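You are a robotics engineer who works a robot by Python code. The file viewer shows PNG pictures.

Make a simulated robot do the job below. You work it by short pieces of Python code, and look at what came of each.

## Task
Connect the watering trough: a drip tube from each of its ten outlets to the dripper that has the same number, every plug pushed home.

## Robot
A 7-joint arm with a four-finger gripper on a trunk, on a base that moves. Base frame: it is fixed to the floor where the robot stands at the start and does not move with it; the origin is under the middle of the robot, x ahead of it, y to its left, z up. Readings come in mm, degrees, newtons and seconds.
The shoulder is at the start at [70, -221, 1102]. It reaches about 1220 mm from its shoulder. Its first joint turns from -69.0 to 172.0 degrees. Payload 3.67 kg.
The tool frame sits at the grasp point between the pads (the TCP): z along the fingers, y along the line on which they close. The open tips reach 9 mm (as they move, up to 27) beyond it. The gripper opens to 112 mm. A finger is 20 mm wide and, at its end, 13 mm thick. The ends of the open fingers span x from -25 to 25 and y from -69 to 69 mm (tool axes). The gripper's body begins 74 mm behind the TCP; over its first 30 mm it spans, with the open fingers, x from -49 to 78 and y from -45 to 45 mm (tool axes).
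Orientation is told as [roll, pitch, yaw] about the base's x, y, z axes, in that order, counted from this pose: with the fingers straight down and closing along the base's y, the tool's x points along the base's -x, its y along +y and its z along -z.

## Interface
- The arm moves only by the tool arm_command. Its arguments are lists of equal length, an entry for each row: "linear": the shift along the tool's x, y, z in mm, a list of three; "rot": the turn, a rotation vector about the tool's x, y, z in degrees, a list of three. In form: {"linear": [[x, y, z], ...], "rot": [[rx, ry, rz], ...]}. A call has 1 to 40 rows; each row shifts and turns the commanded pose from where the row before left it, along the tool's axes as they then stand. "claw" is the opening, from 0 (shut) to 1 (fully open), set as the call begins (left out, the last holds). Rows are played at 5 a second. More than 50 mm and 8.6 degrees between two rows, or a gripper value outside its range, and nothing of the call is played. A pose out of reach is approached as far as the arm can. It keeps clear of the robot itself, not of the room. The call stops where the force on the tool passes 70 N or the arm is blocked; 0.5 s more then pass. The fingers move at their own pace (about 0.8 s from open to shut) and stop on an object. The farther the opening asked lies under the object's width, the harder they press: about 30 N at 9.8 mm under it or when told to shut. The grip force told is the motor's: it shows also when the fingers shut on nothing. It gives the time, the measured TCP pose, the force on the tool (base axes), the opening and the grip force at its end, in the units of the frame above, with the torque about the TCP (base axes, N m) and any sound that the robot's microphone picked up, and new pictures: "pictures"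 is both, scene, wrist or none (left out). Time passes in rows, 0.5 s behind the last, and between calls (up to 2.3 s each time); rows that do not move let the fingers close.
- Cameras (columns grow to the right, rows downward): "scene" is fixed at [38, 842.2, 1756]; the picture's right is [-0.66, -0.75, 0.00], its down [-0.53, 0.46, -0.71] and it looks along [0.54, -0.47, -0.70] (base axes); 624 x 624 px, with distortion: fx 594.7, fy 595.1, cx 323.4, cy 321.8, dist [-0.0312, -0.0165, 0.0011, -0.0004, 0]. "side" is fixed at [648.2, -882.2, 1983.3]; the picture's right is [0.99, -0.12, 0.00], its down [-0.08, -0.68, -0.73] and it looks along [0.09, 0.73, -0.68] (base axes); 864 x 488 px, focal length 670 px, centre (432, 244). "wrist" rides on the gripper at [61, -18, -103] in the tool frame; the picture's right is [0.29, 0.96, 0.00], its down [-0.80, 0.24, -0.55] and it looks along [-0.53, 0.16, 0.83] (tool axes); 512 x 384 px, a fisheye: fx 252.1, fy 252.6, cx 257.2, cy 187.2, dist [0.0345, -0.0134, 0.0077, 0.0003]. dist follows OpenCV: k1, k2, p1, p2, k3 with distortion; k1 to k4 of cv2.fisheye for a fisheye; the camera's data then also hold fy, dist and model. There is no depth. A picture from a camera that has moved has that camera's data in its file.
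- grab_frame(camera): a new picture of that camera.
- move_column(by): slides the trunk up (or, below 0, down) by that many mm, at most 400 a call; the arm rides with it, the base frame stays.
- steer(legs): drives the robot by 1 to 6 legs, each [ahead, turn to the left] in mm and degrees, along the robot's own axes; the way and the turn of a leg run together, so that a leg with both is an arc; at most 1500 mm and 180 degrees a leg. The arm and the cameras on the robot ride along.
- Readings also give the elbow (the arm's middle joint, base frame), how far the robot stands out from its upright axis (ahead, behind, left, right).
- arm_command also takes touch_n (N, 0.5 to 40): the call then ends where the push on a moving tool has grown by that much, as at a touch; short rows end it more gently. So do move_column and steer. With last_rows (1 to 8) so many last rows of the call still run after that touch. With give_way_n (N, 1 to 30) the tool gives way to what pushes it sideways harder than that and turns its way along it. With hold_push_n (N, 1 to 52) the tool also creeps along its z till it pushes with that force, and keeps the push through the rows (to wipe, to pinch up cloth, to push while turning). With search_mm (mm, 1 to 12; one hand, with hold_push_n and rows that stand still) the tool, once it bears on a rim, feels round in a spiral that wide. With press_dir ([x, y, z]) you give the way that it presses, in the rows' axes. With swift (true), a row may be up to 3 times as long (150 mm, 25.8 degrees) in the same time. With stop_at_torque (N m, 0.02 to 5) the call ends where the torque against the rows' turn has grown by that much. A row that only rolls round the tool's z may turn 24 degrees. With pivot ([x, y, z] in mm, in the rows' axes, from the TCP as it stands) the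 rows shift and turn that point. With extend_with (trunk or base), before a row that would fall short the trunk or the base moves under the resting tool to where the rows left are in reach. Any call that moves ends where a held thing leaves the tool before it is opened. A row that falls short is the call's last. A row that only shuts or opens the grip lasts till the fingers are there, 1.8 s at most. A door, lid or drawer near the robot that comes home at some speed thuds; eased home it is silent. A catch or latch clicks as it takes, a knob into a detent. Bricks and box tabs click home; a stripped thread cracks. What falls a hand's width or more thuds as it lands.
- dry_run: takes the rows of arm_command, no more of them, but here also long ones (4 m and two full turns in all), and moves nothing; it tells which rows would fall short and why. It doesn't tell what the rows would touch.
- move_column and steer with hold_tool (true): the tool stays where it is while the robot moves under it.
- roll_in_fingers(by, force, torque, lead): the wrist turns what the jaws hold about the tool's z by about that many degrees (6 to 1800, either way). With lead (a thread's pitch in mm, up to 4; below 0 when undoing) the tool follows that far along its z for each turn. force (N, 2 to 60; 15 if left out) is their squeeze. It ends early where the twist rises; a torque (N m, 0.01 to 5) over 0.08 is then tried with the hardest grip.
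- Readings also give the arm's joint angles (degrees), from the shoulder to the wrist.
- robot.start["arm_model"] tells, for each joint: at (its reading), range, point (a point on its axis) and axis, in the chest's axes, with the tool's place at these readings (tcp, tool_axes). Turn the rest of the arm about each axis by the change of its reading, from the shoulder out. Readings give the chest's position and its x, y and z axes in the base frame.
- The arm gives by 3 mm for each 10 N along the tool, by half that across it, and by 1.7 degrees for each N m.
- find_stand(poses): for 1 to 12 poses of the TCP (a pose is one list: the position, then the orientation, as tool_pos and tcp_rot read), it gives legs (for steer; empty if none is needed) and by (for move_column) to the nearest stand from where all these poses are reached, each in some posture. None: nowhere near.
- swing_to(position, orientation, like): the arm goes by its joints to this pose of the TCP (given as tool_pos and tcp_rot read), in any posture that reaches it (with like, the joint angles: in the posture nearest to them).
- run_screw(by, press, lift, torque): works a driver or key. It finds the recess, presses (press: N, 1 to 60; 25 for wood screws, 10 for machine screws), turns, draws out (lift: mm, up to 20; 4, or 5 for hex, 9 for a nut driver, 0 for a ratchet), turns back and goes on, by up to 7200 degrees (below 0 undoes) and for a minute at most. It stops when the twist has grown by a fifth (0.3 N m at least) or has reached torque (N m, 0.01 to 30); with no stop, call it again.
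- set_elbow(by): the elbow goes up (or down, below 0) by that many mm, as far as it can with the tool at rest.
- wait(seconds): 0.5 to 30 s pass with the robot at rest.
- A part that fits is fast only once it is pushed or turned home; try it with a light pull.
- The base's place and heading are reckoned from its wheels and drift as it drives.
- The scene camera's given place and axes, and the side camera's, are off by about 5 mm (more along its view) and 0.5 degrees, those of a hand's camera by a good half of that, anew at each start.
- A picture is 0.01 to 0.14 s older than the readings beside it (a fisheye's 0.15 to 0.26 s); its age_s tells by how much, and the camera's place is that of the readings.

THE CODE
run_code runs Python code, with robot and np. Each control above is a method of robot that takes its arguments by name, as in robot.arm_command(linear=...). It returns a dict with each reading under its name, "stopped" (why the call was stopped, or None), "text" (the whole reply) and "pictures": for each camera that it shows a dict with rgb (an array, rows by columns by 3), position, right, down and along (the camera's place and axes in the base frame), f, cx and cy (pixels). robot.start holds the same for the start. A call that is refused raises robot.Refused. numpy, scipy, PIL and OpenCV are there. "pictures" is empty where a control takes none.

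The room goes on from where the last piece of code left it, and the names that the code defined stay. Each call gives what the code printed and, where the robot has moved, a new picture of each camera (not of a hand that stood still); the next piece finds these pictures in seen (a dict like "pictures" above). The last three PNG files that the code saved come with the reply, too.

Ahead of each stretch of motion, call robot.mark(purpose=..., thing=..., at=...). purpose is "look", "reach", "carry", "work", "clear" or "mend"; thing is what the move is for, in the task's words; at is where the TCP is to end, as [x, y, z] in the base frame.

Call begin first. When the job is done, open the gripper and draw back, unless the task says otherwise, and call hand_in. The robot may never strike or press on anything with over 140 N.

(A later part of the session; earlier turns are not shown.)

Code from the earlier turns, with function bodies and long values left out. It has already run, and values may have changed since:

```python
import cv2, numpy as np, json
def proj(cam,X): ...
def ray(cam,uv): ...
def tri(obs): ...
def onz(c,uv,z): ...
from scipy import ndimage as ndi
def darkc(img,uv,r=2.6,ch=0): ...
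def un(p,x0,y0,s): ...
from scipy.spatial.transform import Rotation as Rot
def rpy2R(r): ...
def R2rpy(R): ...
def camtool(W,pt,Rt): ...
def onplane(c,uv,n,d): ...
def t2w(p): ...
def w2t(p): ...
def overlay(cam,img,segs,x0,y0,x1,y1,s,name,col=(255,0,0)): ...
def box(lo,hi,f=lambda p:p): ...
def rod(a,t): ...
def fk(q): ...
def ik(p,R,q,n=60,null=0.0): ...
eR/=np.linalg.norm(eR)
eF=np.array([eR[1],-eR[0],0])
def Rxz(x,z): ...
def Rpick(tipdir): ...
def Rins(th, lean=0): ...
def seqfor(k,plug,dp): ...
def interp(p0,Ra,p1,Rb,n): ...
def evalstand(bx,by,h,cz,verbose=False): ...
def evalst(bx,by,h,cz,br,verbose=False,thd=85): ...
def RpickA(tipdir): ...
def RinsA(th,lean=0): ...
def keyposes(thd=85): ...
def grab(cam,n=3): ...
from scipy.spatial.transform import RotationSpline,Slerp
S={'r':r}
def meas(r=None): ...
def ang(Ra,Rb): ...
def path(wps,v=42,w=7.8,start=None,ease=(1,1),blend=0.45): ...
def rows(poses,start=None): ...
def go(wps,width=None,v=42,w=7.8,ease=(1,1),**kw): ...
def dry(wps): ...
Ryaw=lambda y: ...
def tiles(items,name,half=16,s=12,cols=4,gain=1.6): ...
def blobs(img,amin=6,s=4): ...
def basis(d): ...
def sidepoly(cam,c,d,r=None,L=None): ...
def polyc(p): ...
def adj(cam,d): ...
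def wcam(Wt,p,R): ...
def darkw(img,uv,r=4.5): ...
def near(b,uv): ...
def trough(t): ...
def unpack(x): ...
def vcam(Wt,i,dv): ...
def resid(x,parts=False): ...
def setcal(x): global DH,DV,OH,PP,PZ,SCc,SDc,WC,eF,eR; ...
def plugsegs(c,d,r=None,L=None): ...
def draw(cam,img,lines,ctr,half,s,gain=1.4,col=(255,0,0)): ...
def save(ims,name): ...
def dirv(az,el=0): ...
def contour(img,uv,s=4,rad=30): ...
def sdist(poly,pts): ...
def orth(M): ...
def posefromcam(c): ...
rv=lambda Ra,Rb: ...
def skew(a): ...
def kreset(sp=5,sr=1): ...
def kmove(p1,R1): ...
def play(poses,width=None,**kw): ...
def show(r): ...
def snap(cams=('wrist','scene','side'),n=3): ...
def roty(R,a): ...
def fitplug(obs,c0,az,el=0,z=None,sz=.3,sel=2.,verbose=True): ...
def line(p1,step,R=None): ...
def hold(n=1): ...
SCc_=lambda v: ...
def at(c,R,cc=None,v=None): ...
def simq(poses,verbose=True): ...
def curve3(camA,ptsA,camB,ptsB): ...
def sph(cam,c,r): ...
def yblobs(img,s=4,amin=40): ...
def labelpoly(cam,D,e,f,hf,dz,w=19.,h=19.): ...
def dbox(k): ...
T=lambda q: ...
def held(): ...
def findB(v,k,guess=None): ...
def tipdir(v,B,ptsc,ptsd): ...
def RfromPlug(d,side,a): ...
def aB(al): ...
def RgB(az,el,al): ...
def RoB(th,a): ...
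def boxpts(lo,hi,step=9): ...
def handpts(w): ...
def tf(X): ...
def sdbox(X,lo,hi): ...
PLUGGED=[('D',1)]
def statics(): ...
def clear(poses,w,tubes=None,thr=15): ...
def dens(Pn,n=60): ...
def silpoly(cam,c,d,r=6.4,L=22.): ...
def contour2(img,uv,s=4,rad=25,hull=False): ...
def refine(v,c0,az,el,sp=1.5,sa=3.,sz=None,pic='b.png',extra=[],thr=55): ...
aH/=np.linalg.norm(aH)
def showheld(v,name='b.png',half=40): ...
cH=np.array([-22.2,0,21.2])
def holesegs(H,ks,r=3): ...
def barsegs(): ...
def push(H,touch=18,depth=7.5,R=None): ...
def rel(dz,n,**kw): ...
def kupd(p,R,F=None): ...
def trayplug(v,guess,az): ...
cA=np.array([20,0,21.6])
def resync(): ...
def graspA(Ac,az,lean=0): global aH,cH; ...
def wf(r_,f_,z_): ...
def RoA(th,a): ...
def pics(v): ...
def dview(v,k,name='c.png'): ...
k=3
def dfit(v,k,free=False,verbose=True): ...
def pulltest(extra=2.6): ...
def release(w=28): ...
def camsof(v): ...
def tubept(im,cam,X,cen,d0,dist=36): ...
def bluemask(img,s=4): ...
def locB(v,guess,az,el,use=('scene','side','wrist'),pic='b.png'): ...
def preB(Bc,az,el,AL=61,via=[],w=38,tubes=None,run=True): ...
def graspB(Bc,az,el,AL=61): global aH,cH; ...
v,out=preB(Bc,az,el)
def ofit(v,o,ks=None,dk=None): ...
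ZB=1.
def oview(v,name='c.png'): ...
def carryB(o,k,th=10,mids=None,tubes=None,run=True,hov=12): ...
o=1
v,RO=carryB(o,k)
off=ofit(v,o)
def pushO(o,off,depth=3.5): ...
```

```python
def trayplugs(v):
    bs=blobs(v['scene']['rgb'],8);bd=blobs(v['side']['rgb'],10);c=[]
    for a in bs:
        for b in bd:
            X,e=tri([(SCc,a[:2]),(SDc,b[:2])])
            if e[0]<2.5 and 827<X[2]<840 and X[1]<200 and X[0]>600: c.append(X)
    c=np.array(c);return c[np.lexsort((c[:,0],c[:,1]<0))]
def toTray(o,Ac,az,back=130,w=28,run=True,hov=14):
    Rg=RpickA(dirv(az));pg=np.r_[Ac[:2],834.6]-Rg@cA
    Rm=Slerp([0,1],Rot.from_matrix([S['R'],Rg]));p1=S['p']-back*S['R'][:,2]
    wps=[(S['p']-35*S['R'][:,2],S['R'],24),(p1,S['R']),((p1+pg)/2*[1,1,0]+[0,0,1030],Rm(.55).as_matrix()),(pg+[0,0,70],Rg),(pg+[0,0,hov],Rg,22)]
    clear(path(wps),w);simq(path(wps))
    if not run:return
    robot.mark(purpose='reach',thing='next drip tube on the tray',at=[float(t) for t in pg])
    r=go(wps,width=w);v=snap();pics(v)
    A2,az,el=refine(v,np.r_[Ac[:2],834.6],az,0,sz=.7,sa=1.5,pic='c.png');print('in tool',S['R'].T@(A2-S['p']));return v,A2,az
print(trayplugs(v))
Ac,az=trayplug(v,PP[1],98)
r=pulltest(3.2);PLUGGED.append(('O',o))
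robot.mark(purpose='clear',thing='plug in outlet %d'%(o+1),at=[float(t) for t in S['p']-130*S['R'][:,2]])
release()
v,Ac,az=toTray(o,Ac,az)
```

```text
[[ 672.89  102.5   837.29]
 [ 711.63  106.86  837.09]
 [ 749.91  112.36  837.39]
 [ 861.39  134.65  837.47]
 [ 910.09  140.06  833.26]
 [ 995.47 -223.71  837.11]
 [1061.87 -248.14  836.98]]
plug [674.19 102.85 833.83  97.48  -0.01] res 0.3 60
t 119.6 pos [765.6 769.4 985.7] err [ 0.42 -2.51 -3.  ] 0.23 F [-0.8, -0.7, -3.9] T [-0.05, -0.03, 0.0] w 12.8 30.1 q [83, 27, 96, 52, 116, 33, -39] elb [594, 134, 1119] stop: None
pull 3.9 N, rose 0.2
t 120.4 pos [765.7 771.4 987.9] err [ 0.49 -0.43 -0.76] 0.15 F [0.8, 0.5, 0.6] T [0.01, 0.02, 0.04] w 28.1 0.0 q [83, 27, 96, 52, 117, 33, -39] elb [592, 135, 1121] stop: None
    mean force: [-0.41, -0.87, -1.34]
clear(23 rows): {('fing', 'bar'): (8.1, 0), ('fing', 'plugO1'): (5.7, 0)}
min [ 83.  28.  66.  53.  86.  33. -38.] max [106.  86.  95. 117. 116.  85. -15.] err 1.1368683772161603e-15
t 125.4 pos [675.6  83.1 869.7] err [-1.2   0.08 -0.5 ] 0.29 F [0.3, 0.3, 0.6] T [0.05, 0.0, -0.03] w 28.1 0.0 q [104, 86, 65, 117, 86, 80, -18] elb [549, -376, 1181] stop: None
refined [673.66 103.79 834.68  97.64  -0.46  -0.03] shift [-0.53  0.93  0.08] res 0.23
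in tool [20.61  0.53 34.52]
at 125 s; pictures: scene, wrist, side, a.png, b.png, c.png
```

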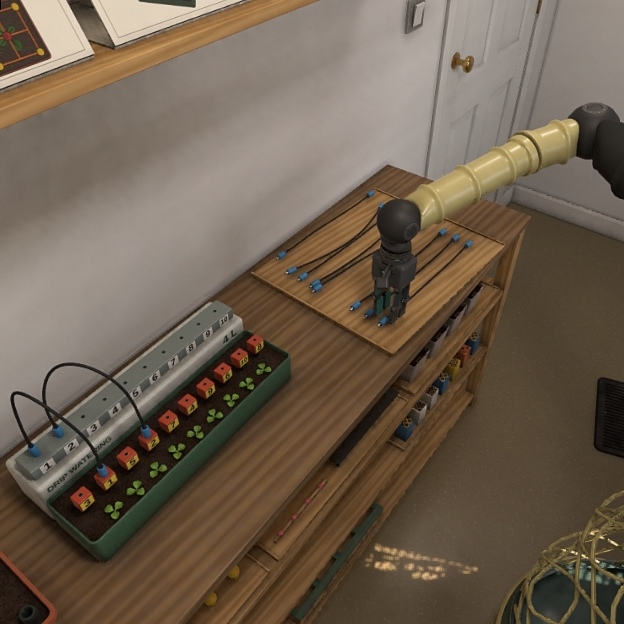

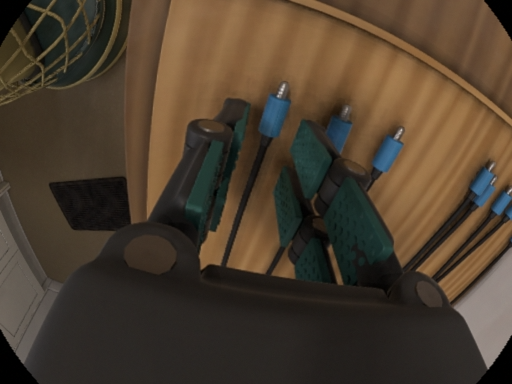

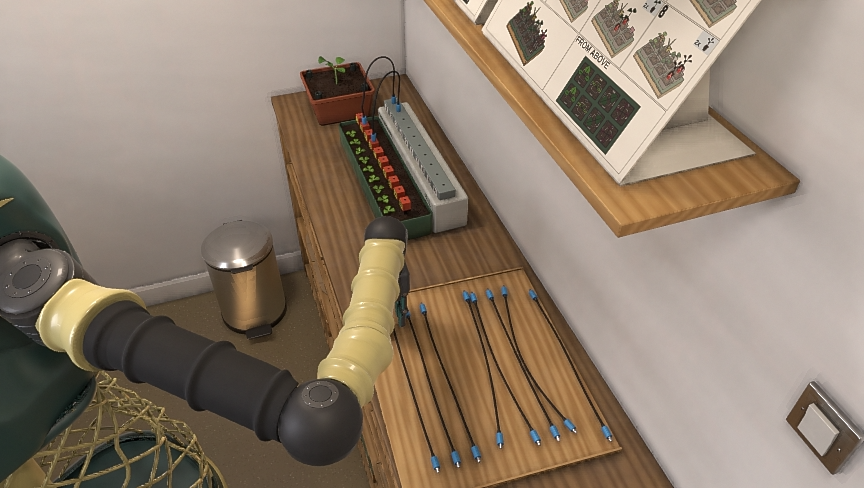

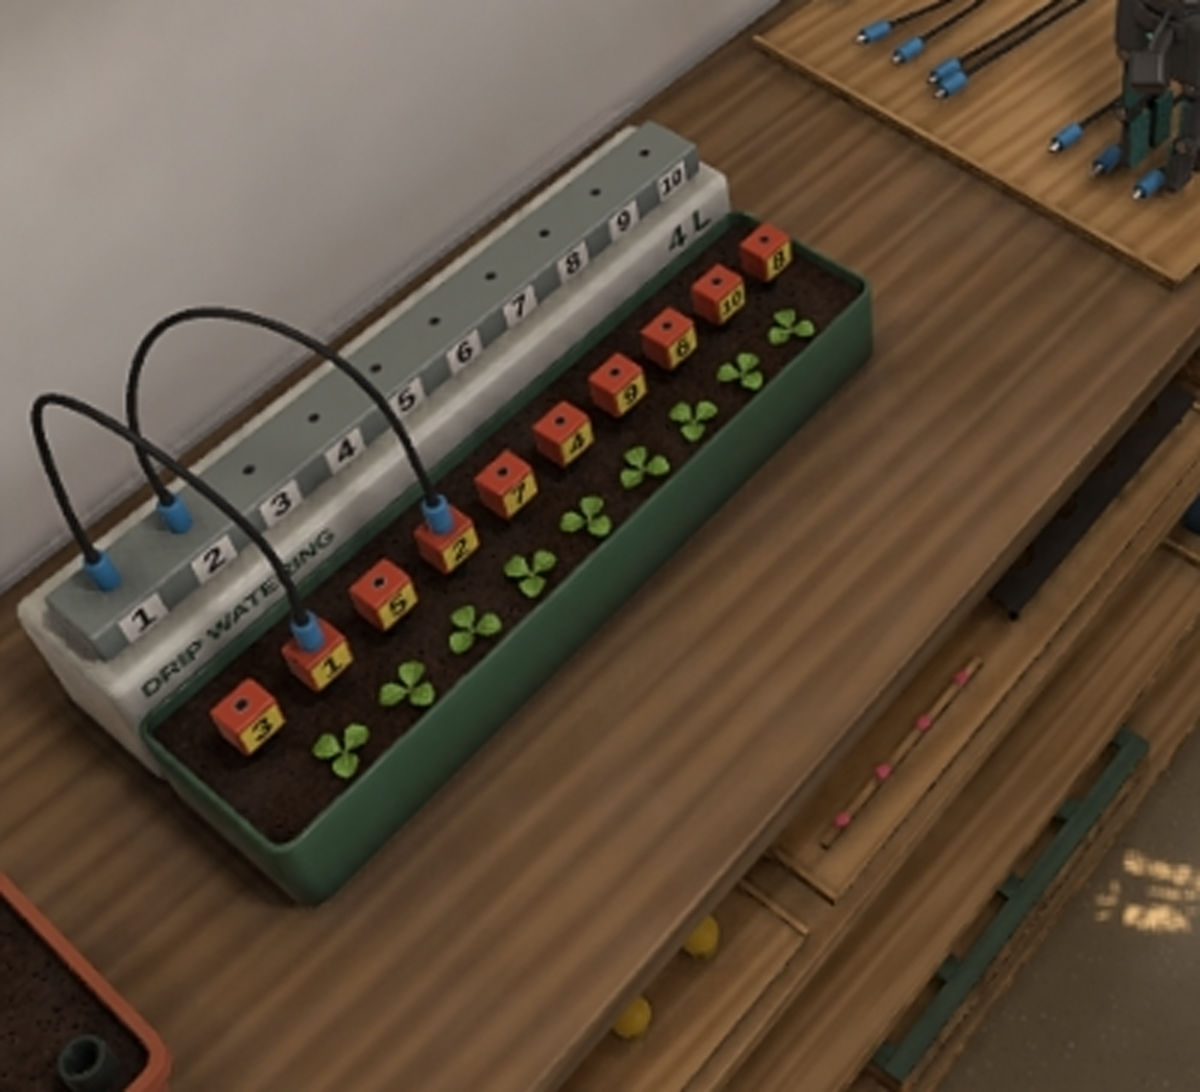

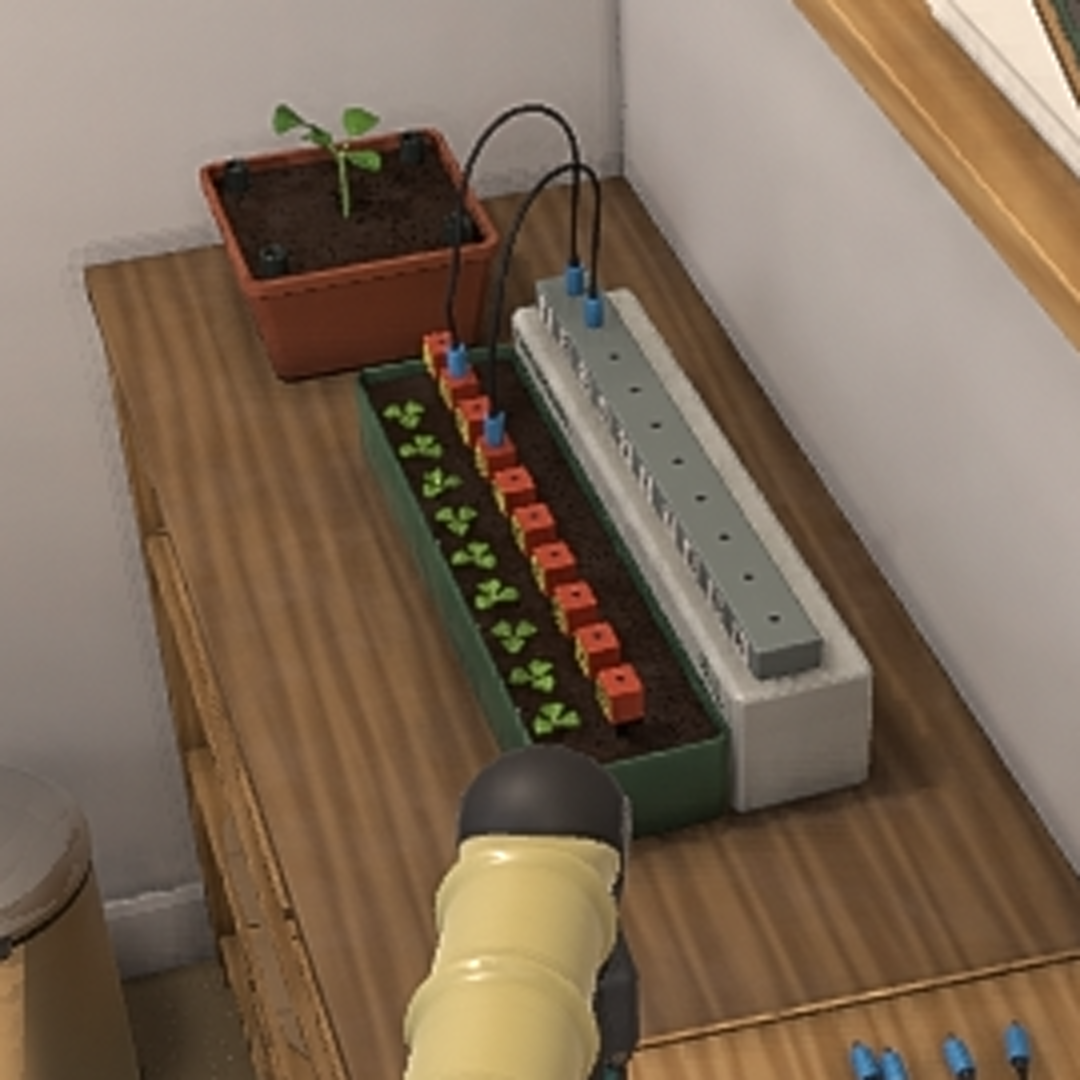

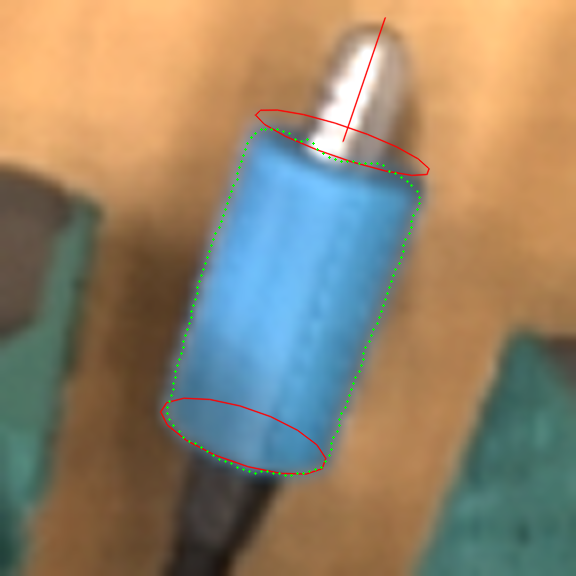

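```python
a1=curve3(SCc,[un(p,0,260,3) for p in[(285,580),(250,530),(200,482),(140,442),(85,410),(50,398),(36,430),(48,480),(72,528)]],SDc,[un(p,250,30,4) for p in[(452,340),(452,290),(458,230),(470,165),(500,120),(535,105),(565,122),(577,165),(577,220),(575,262)]])
print(np.c_[tf(a1[:,:3]),a1[:,3]])
def nomarch(k,o,H=1108):
    a,b=DH[k]+[0,0,22],OH[o]+[0,0,22];t=np.linspace(0,np.pi,15)
    P_=a+(b-a)*((1-np.cos(t))/2)[:,None];P_[:,2]=np.where(t<np.pi/2,a[2],b[2])+(H-np.where(t<np.pi/2,a[2],b[2]))*np.sin(t)**.8
    return dens(P_,70)
def ridge(im):
    g=ndi.gaussian_filter(im.astype(float).mean(-1),.6);bg=ndi.grey_closing(g,size=(7,7));return (bg-g)/(bg+8)
def fitarch(v,init,fix=3):
    Rs=[(c,ridge(v[n]['rgb'])) for c,n in((SCc,'scene'),(SDc,'side'))];X=init.copy();n=len(X)
    D2=np.diff(np.eye(n),3,axis=0)
    for sig in(3,2,1.2,.7):
        G=[(c,ndi.gaussian_filter(r,sig)) for c,r in Rs]
        for it in range(25):
            F=np.zeros_like(X)
            for c,g in G:
                s=lambda Y:ndi.map_coordinates(g,proj(c,Y).T[::-1],order=1,mode='nearest')
                F+=np.stack([s(X+e)-s(X-e) for e in np.eye(3)],1)
            T=np.gradient(X,axis=0);T/=np.linalg.norm(T,axis=1)[:,None];F-=T*(F*T).sum(1)[:,None]
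            Wt=np.ones(n);Wt[:fix]=Wt[-fix:]=1e3;F[:fix]=F[-fix:]=0
            X=np.linalg.solve(np.diag(Wt)+30*D2.T@D2,Wt[:,None]*(X+np.clip(F*12*sig**1.5,-2,2)))
        X=dens(X,n)
    return X
ARCH={}
for kk,oo in((1,0),(3,1)): ARCH[oo]=fitarch(v,nomarch(kk,oo));A_=ARCH[oo];print(tf(A_[::7]).round().tolist(),np.linalg.norm(np.diff(A_,axis=0),axis=1).sum())
def aview(v,name='c.png'):
    c=np.mean([a.mean(0) for a in ARCH.values()],0)
    def dots(cam,im,h,s):
        a=draw(cam,im,[],proj(cam,c),h,s);u0=np.round(proj(cam,c))-h
        for A_ in ARCH.values():
            for q in proj(cam,A_[::2]): cv2.circle(a,tuple(int(t) for t in (q-u0+.5)*s),1,(255,0,0),-1)
        return a
    save([dots(SCc,v['scene']['rgb'],120,3),dots(SDc,v['side']['rgb'],72,5)],name)
aview(v)
graspA(Ac,az)
```

```text
[[-160.13    1.53  982.88    0.28]
 [-162.76   -5.34 1023.8     0.07]
 [-170.65  -15.69 1063.64    0.22]
 [-162.69  -93.24 1026.72    0.06]
 [-177.1   -99.29 1062.85    0.18]
 [-188.74  -98.64 1084.11    0.09]
 [-199.88 -104.91 1066.03    0.16]
 [-218.16  -56.46 1084.05    0.11]
 [-208.21 -105.93  992.72    0.11]]
[[-161.0, -0.0, 947.0], [-160.0, 2.0, 982.0], [-162.0, -5.0, 1017.0], [-169.0, -13.0, 1051.0], [-178.0, -26.0, 1082.0], [-187.0, -52.0, 1103.0], [-194.0, -85.0, 1097.0], [-198.0, -103.0, 1067.0], [-203.0, -106.0, 1032.0], [-207.0, -104.0, 997.0]] 349.10118869036046
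[[-69.0, 0.0, 947.0], [-70.0, -2.0, 983.0], [-72.0, -8.0, 1018.0], [-78.0, -17.0, 1053.0], [-91.0, -33.0, 1082.0], [-108.0, -60.0, 1097.0], [-130.0, -87.0, 1091.0], [-155.0, -91.0, 1066.0], [-161.0, -99.0, 1032.0], [-161.0, -105.0, 998.0]] 355.67940908751126
t 126.3 pos [676.3  82.7 856.6] err [-0.02 -1.26  0.4 ] 0.15 F [1.1, 0.1, 0.3] T [-0.01, 0.01, 0.03] w 28.1 0.1 q [103, 85, 64, 117, 85, 78, -18] elb [552, -371, 1178] stop: None
refined [673.33 104.14 834.73  97.76  -0.31  -0.12] shift [-0.33  0.35  0.13] res 0.26
in tool [20.76 -0.52 21.5 ] [ 1. -0. -0.]
t 127.1 pos [675.   82.9 856.7] err [-1.63 -0.75  0.46] 0.09 F [0.2, 1.0, -0.1] T [0.02, -0.03, -0.04] w 12.6 30.4 q [103, 85, 64, 117, 85, 78, -19] elb [554, -372, 1180] stop: None
    mean force: [0.06, 0.16, 0.06]
at 127 s; pictures: scene, wrist, side, c.png, b.png
```

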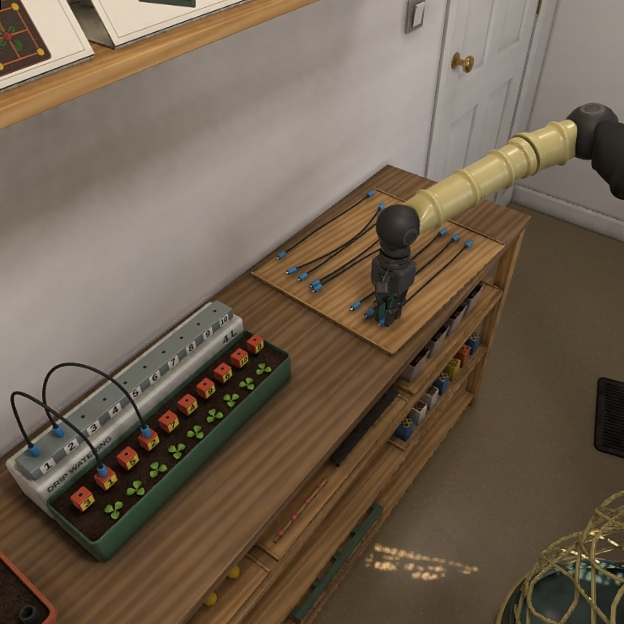

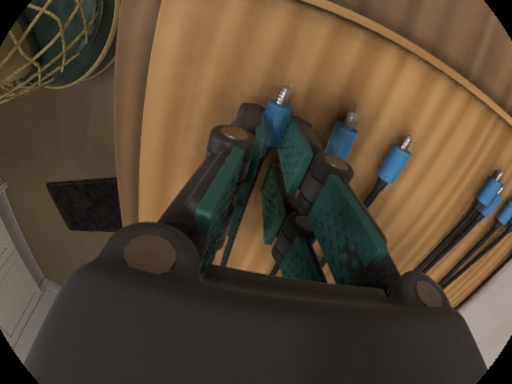

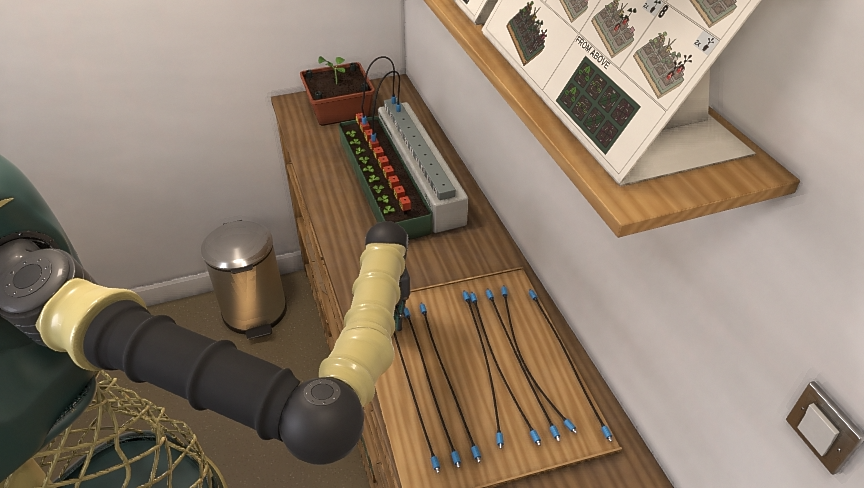

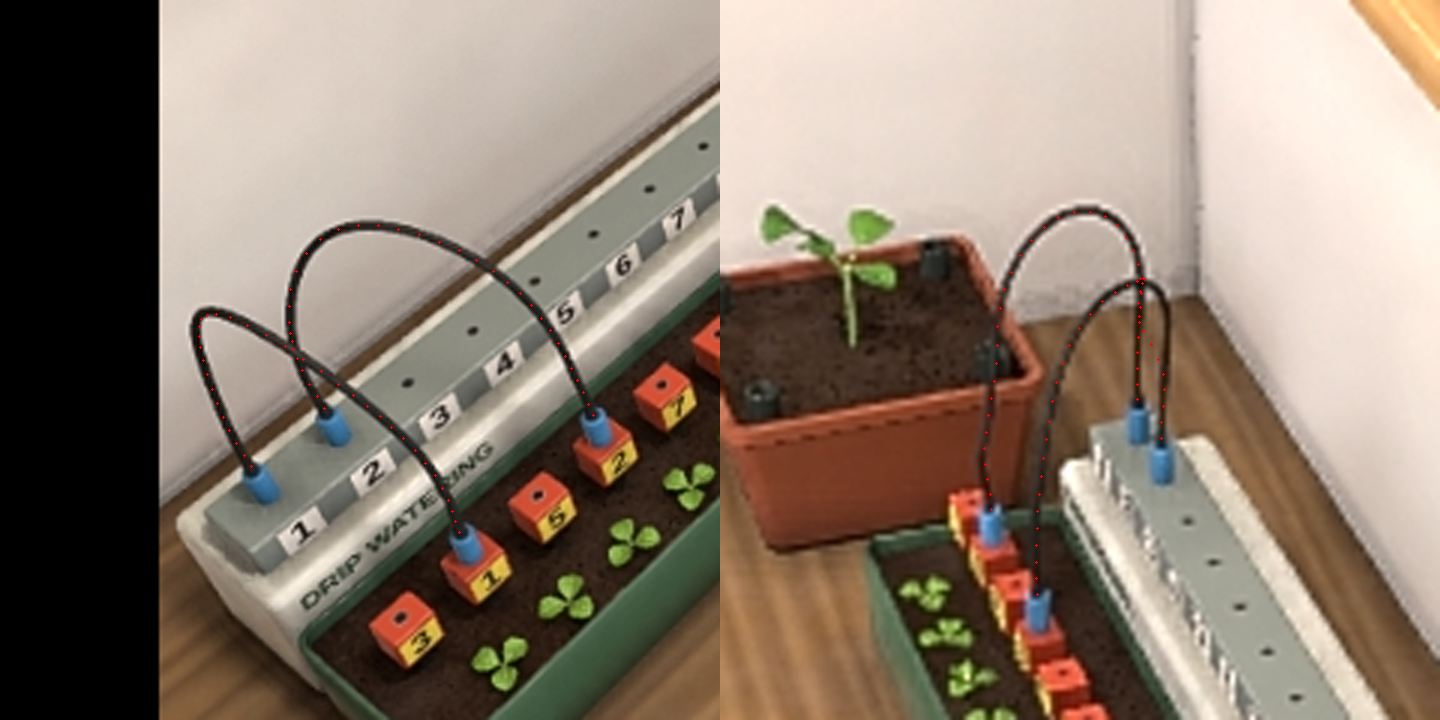

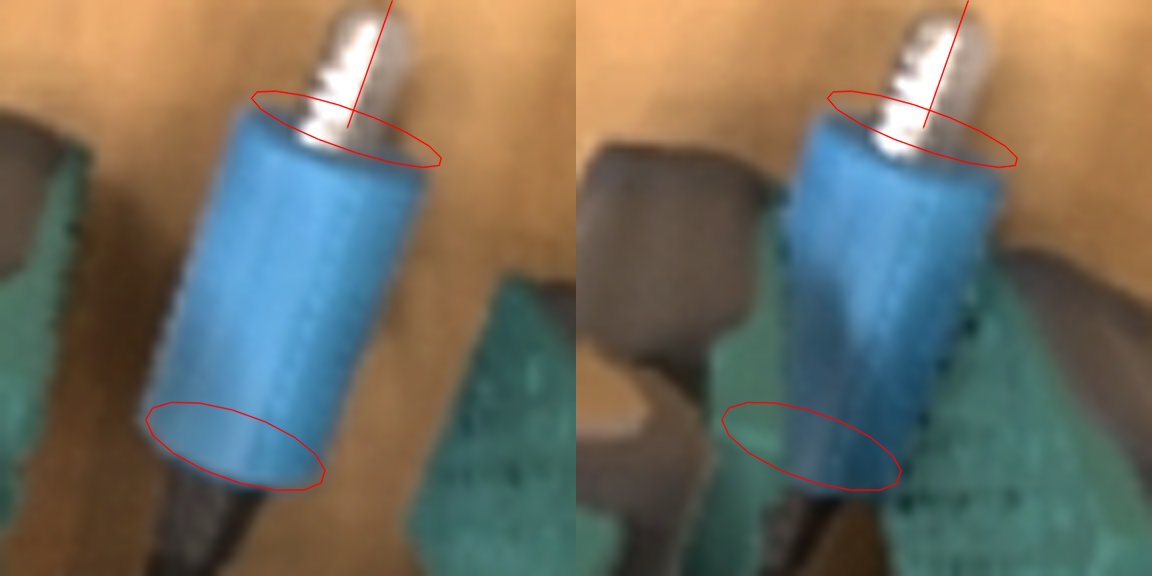

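```python
def carryA(k,lane=205,th=80,pre=None,run=True,rend=15,zl=975):
    RD=RoA(th,aH);Rm=Slerp([0,1],Rot.from_matrix([S['R'],RD]));rk=tf(DH[k])[0];r0,f0,_=tf(held())
    if pre is None: pre=[(wf(300,lane-15,955),.4)]
    wps=[at(held()+[-3,15,45],S['R'],v=25)]+[at(m,Rm(s).as_matrix()) for m,s in pre]+[at(wf(rk+rend,lane,zl),RD),at(DH[k]+35*eF+[0,0,38],RD,v=28),at(DH[k]+[0,0,27],RD,v=16)]
    clear(path(wps,v=34),13,ARCH);simq(path(wps));dry(wps)
    if not run:return
    robot.mark(purpose='carry',thing='drip tube, first plug to dripper %d'%NUM[k],at=[float(t) for t in DH[k]+[0,0,11]-RD@cH])
    r=go(wps,v=34)
    v=snap();pics(v);dview(v,k);t=dfit(v,k)
    b=blobs(v['side']['rgb'],10);b=[tf(onz(SDc,q[:2],835)) for q in b];print('B?',[q.round() for q in b if q[1]>55 and q[0]<460])
    return v,t
NUM=[3,1,5,2,7,4,9,6,10,8]
k=0;o=2
v,t=carryA(k)
```

```text
clear(34 rows): {('fing', 'table'): (8.9, 0)}
min [102. -10.  35.  67.  30.  77. -49.] max [118.  85.  66. 129.  87. 101.  -9.] err 1.5158245029548805e-15
every row is in reach
t 134.4 pos [634.3 794.  973. ] err [ 0.02 -1.46  0.36] 0.32 F [0.3, 0.6, 0.9] T [0.0, -0.01, 0.02] w 12.6 29.6 q [106, -6, 30, 67, 36, 74, -45] elb [407, 340, 1281] stop: None
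labels [0, 1, 2] offset right -0.57 front -1.30 up -0.51 [ 0.22  0.02 -0.07  0.18 -0.02] res 0.16
B? [array([ 11.,  88., 835.])]
at 135 s; pictures: scene, wrist, side, a.png, b.png, c.png
```

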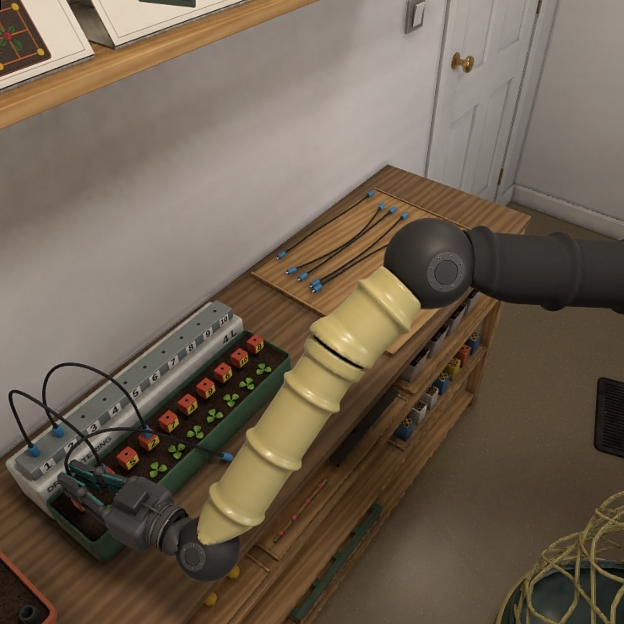

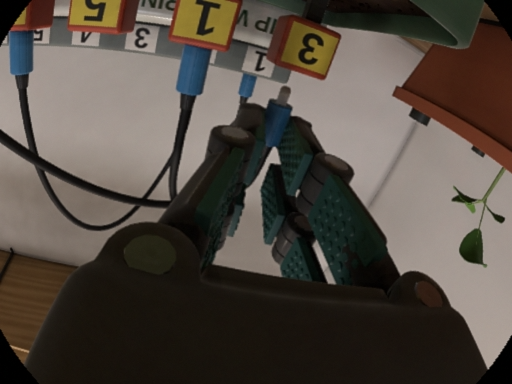

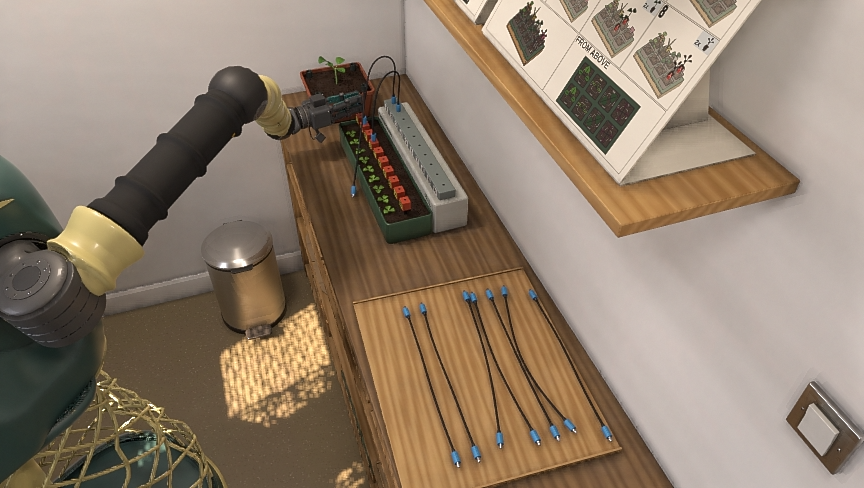

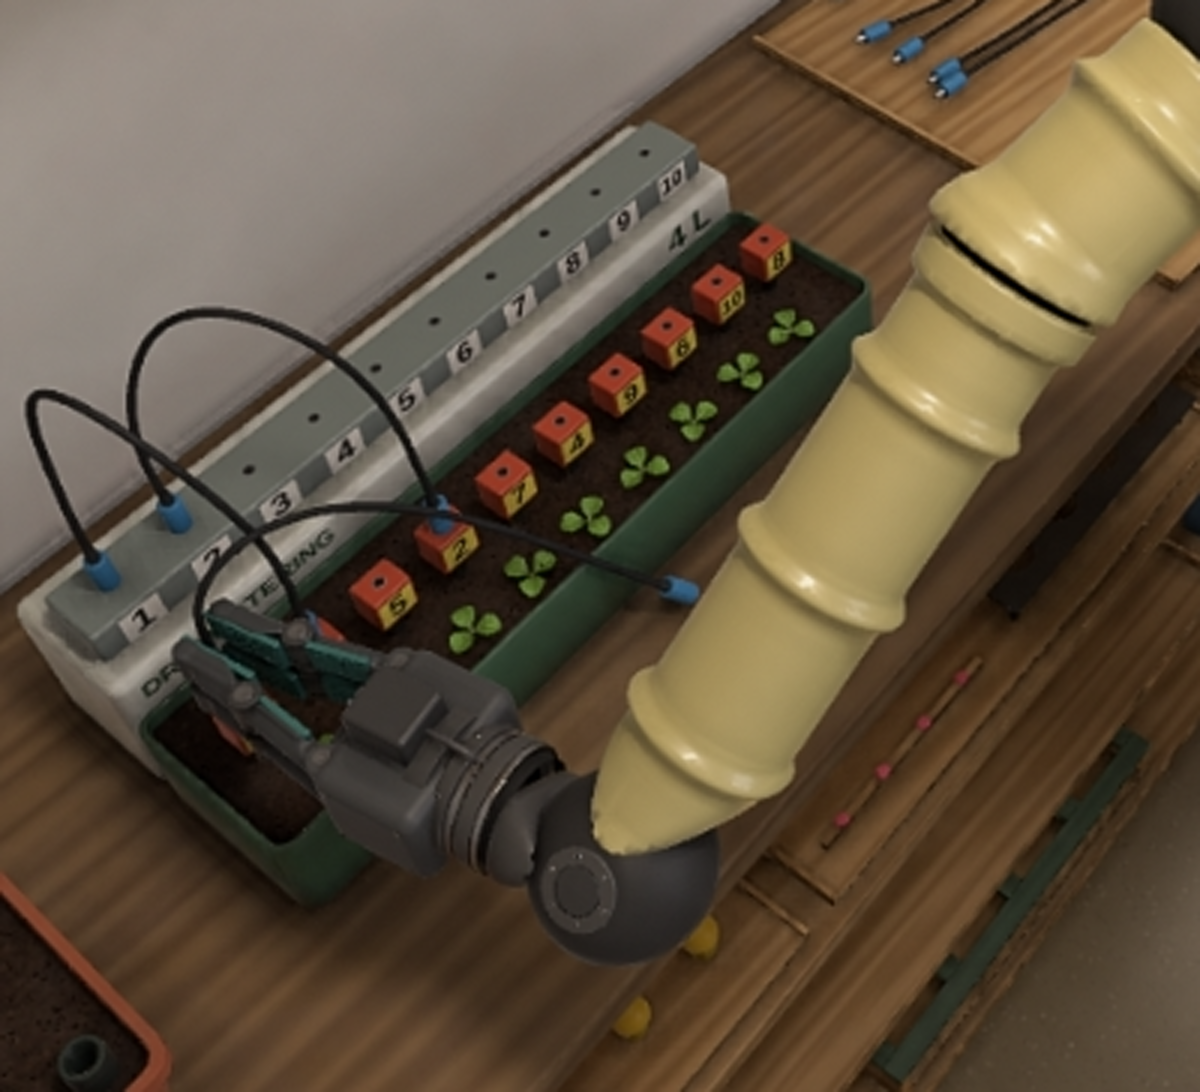

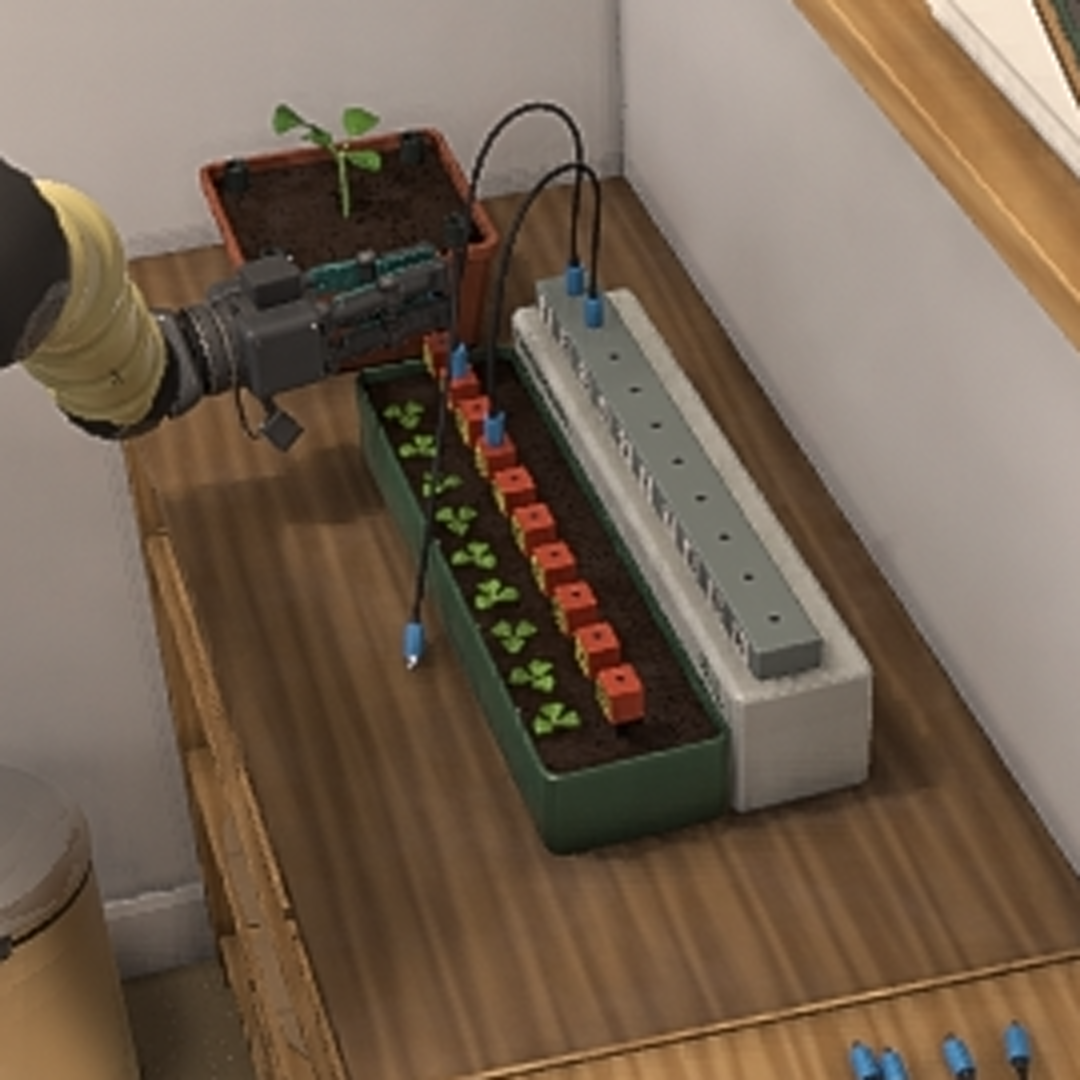

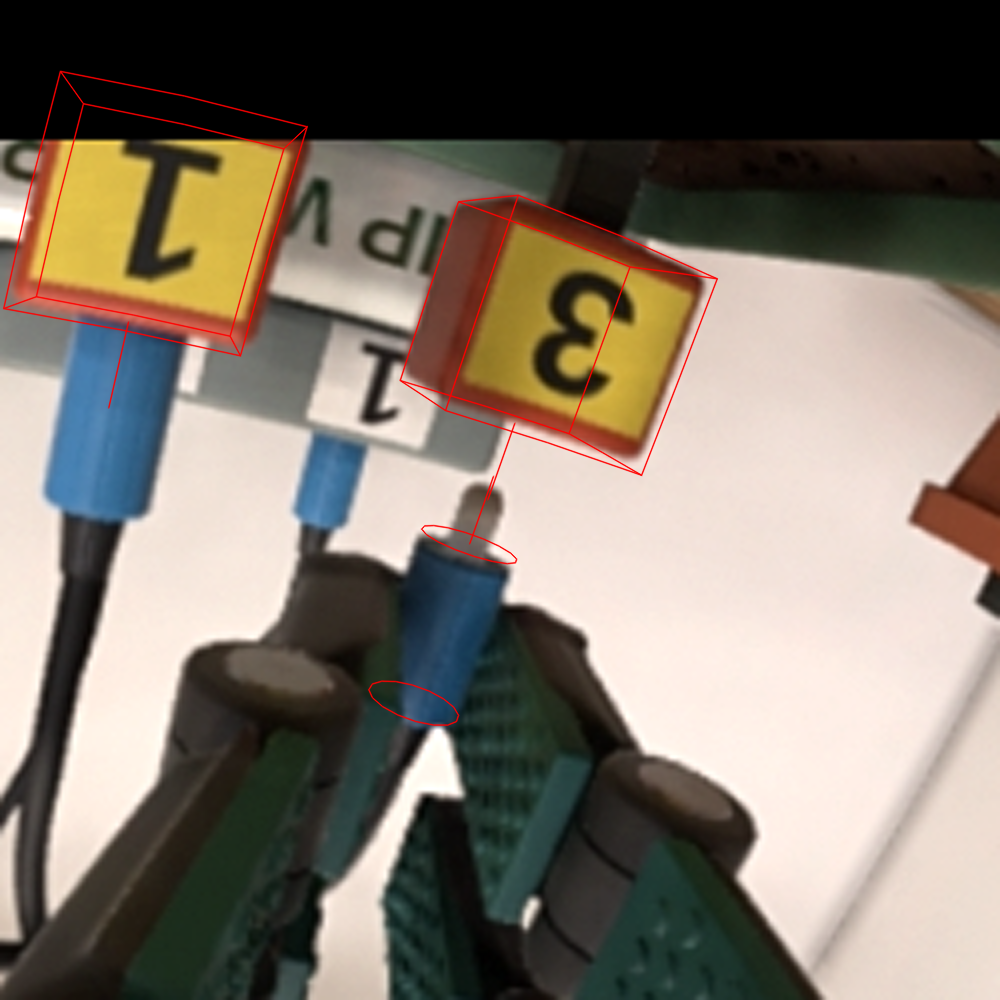

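```python
def drawout(k,dr=45,f=290,z=1020):
    RD=RoA(80,aH);rk=tf(DH[k])[0];wps=[at(wf(rk+dr,f,z),RD)];simq(path(wps));dry(wps)
    robot.mark(purpose='mend',thing='loose end of the drip tube',at=[float(t) for t in wps[0][0]])
    r=go(wps,v=34)
    robot.mark(purpose='carry',thing='drip tube, first plug to dripper %d'%NUM[k],at=[float(t) for t in DH[k]+[0,0,11]-RD@cH])
    r=go([at(DH[k]+50*eF+[0,0,40],RD),at(DH[k]+[0,0,27],RD,v=18)],v=34)
    v=snap();pics(v);dview(v,k);t=dfit(v,k)
    b=blobs(v['side']['rgb'],10);b=[tf(onz(SDc,q[:2],835)) for q in b];print('B?',[q.round() for q in b if q[1]>55 and q[0]<460])
    return v,t
v,t=drawout(k,30,295,1025)
```

```text
min [106.  -9.  31.  69.  36.  76. -45.] max [116.  -5.  47.  98.  44. 103. -42.] err 9.710750722054702e-16
every row is in reach
t 137.2 pos [ 351.1  702.5 1047.4] err [-1.35 -0.77  1.65] 0.2 F [-1.4, 0.2, -0.4] T [0.04, 0.03, 0.01] w 12.6 29.6 q [120, -13, 43, 98, 48, 100, -38] elb [320, 344, 1404] stop: None
t 140.0 pos [632.3 796.7 971.7] err [-1.98  1.24 -0.94] 0.2 F [-0.1, -0.9, -0.4] T [0.03, -0.02, 0.0] w 12.6 30.0 q [105, -6, 29, 67, 36, 74, -44] elb [402, 344, 1280] stop: None
labels [0, 1, 2] offset right 0.78 front -0.58 up -0.74 [ 0.17  0.01 -0.16  0.19  0.02] res 0.13
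B? [array([-53., 140., 835.])]
at 140 s; pictures: scene, wrist, side, a.png, b.png, c.png
```

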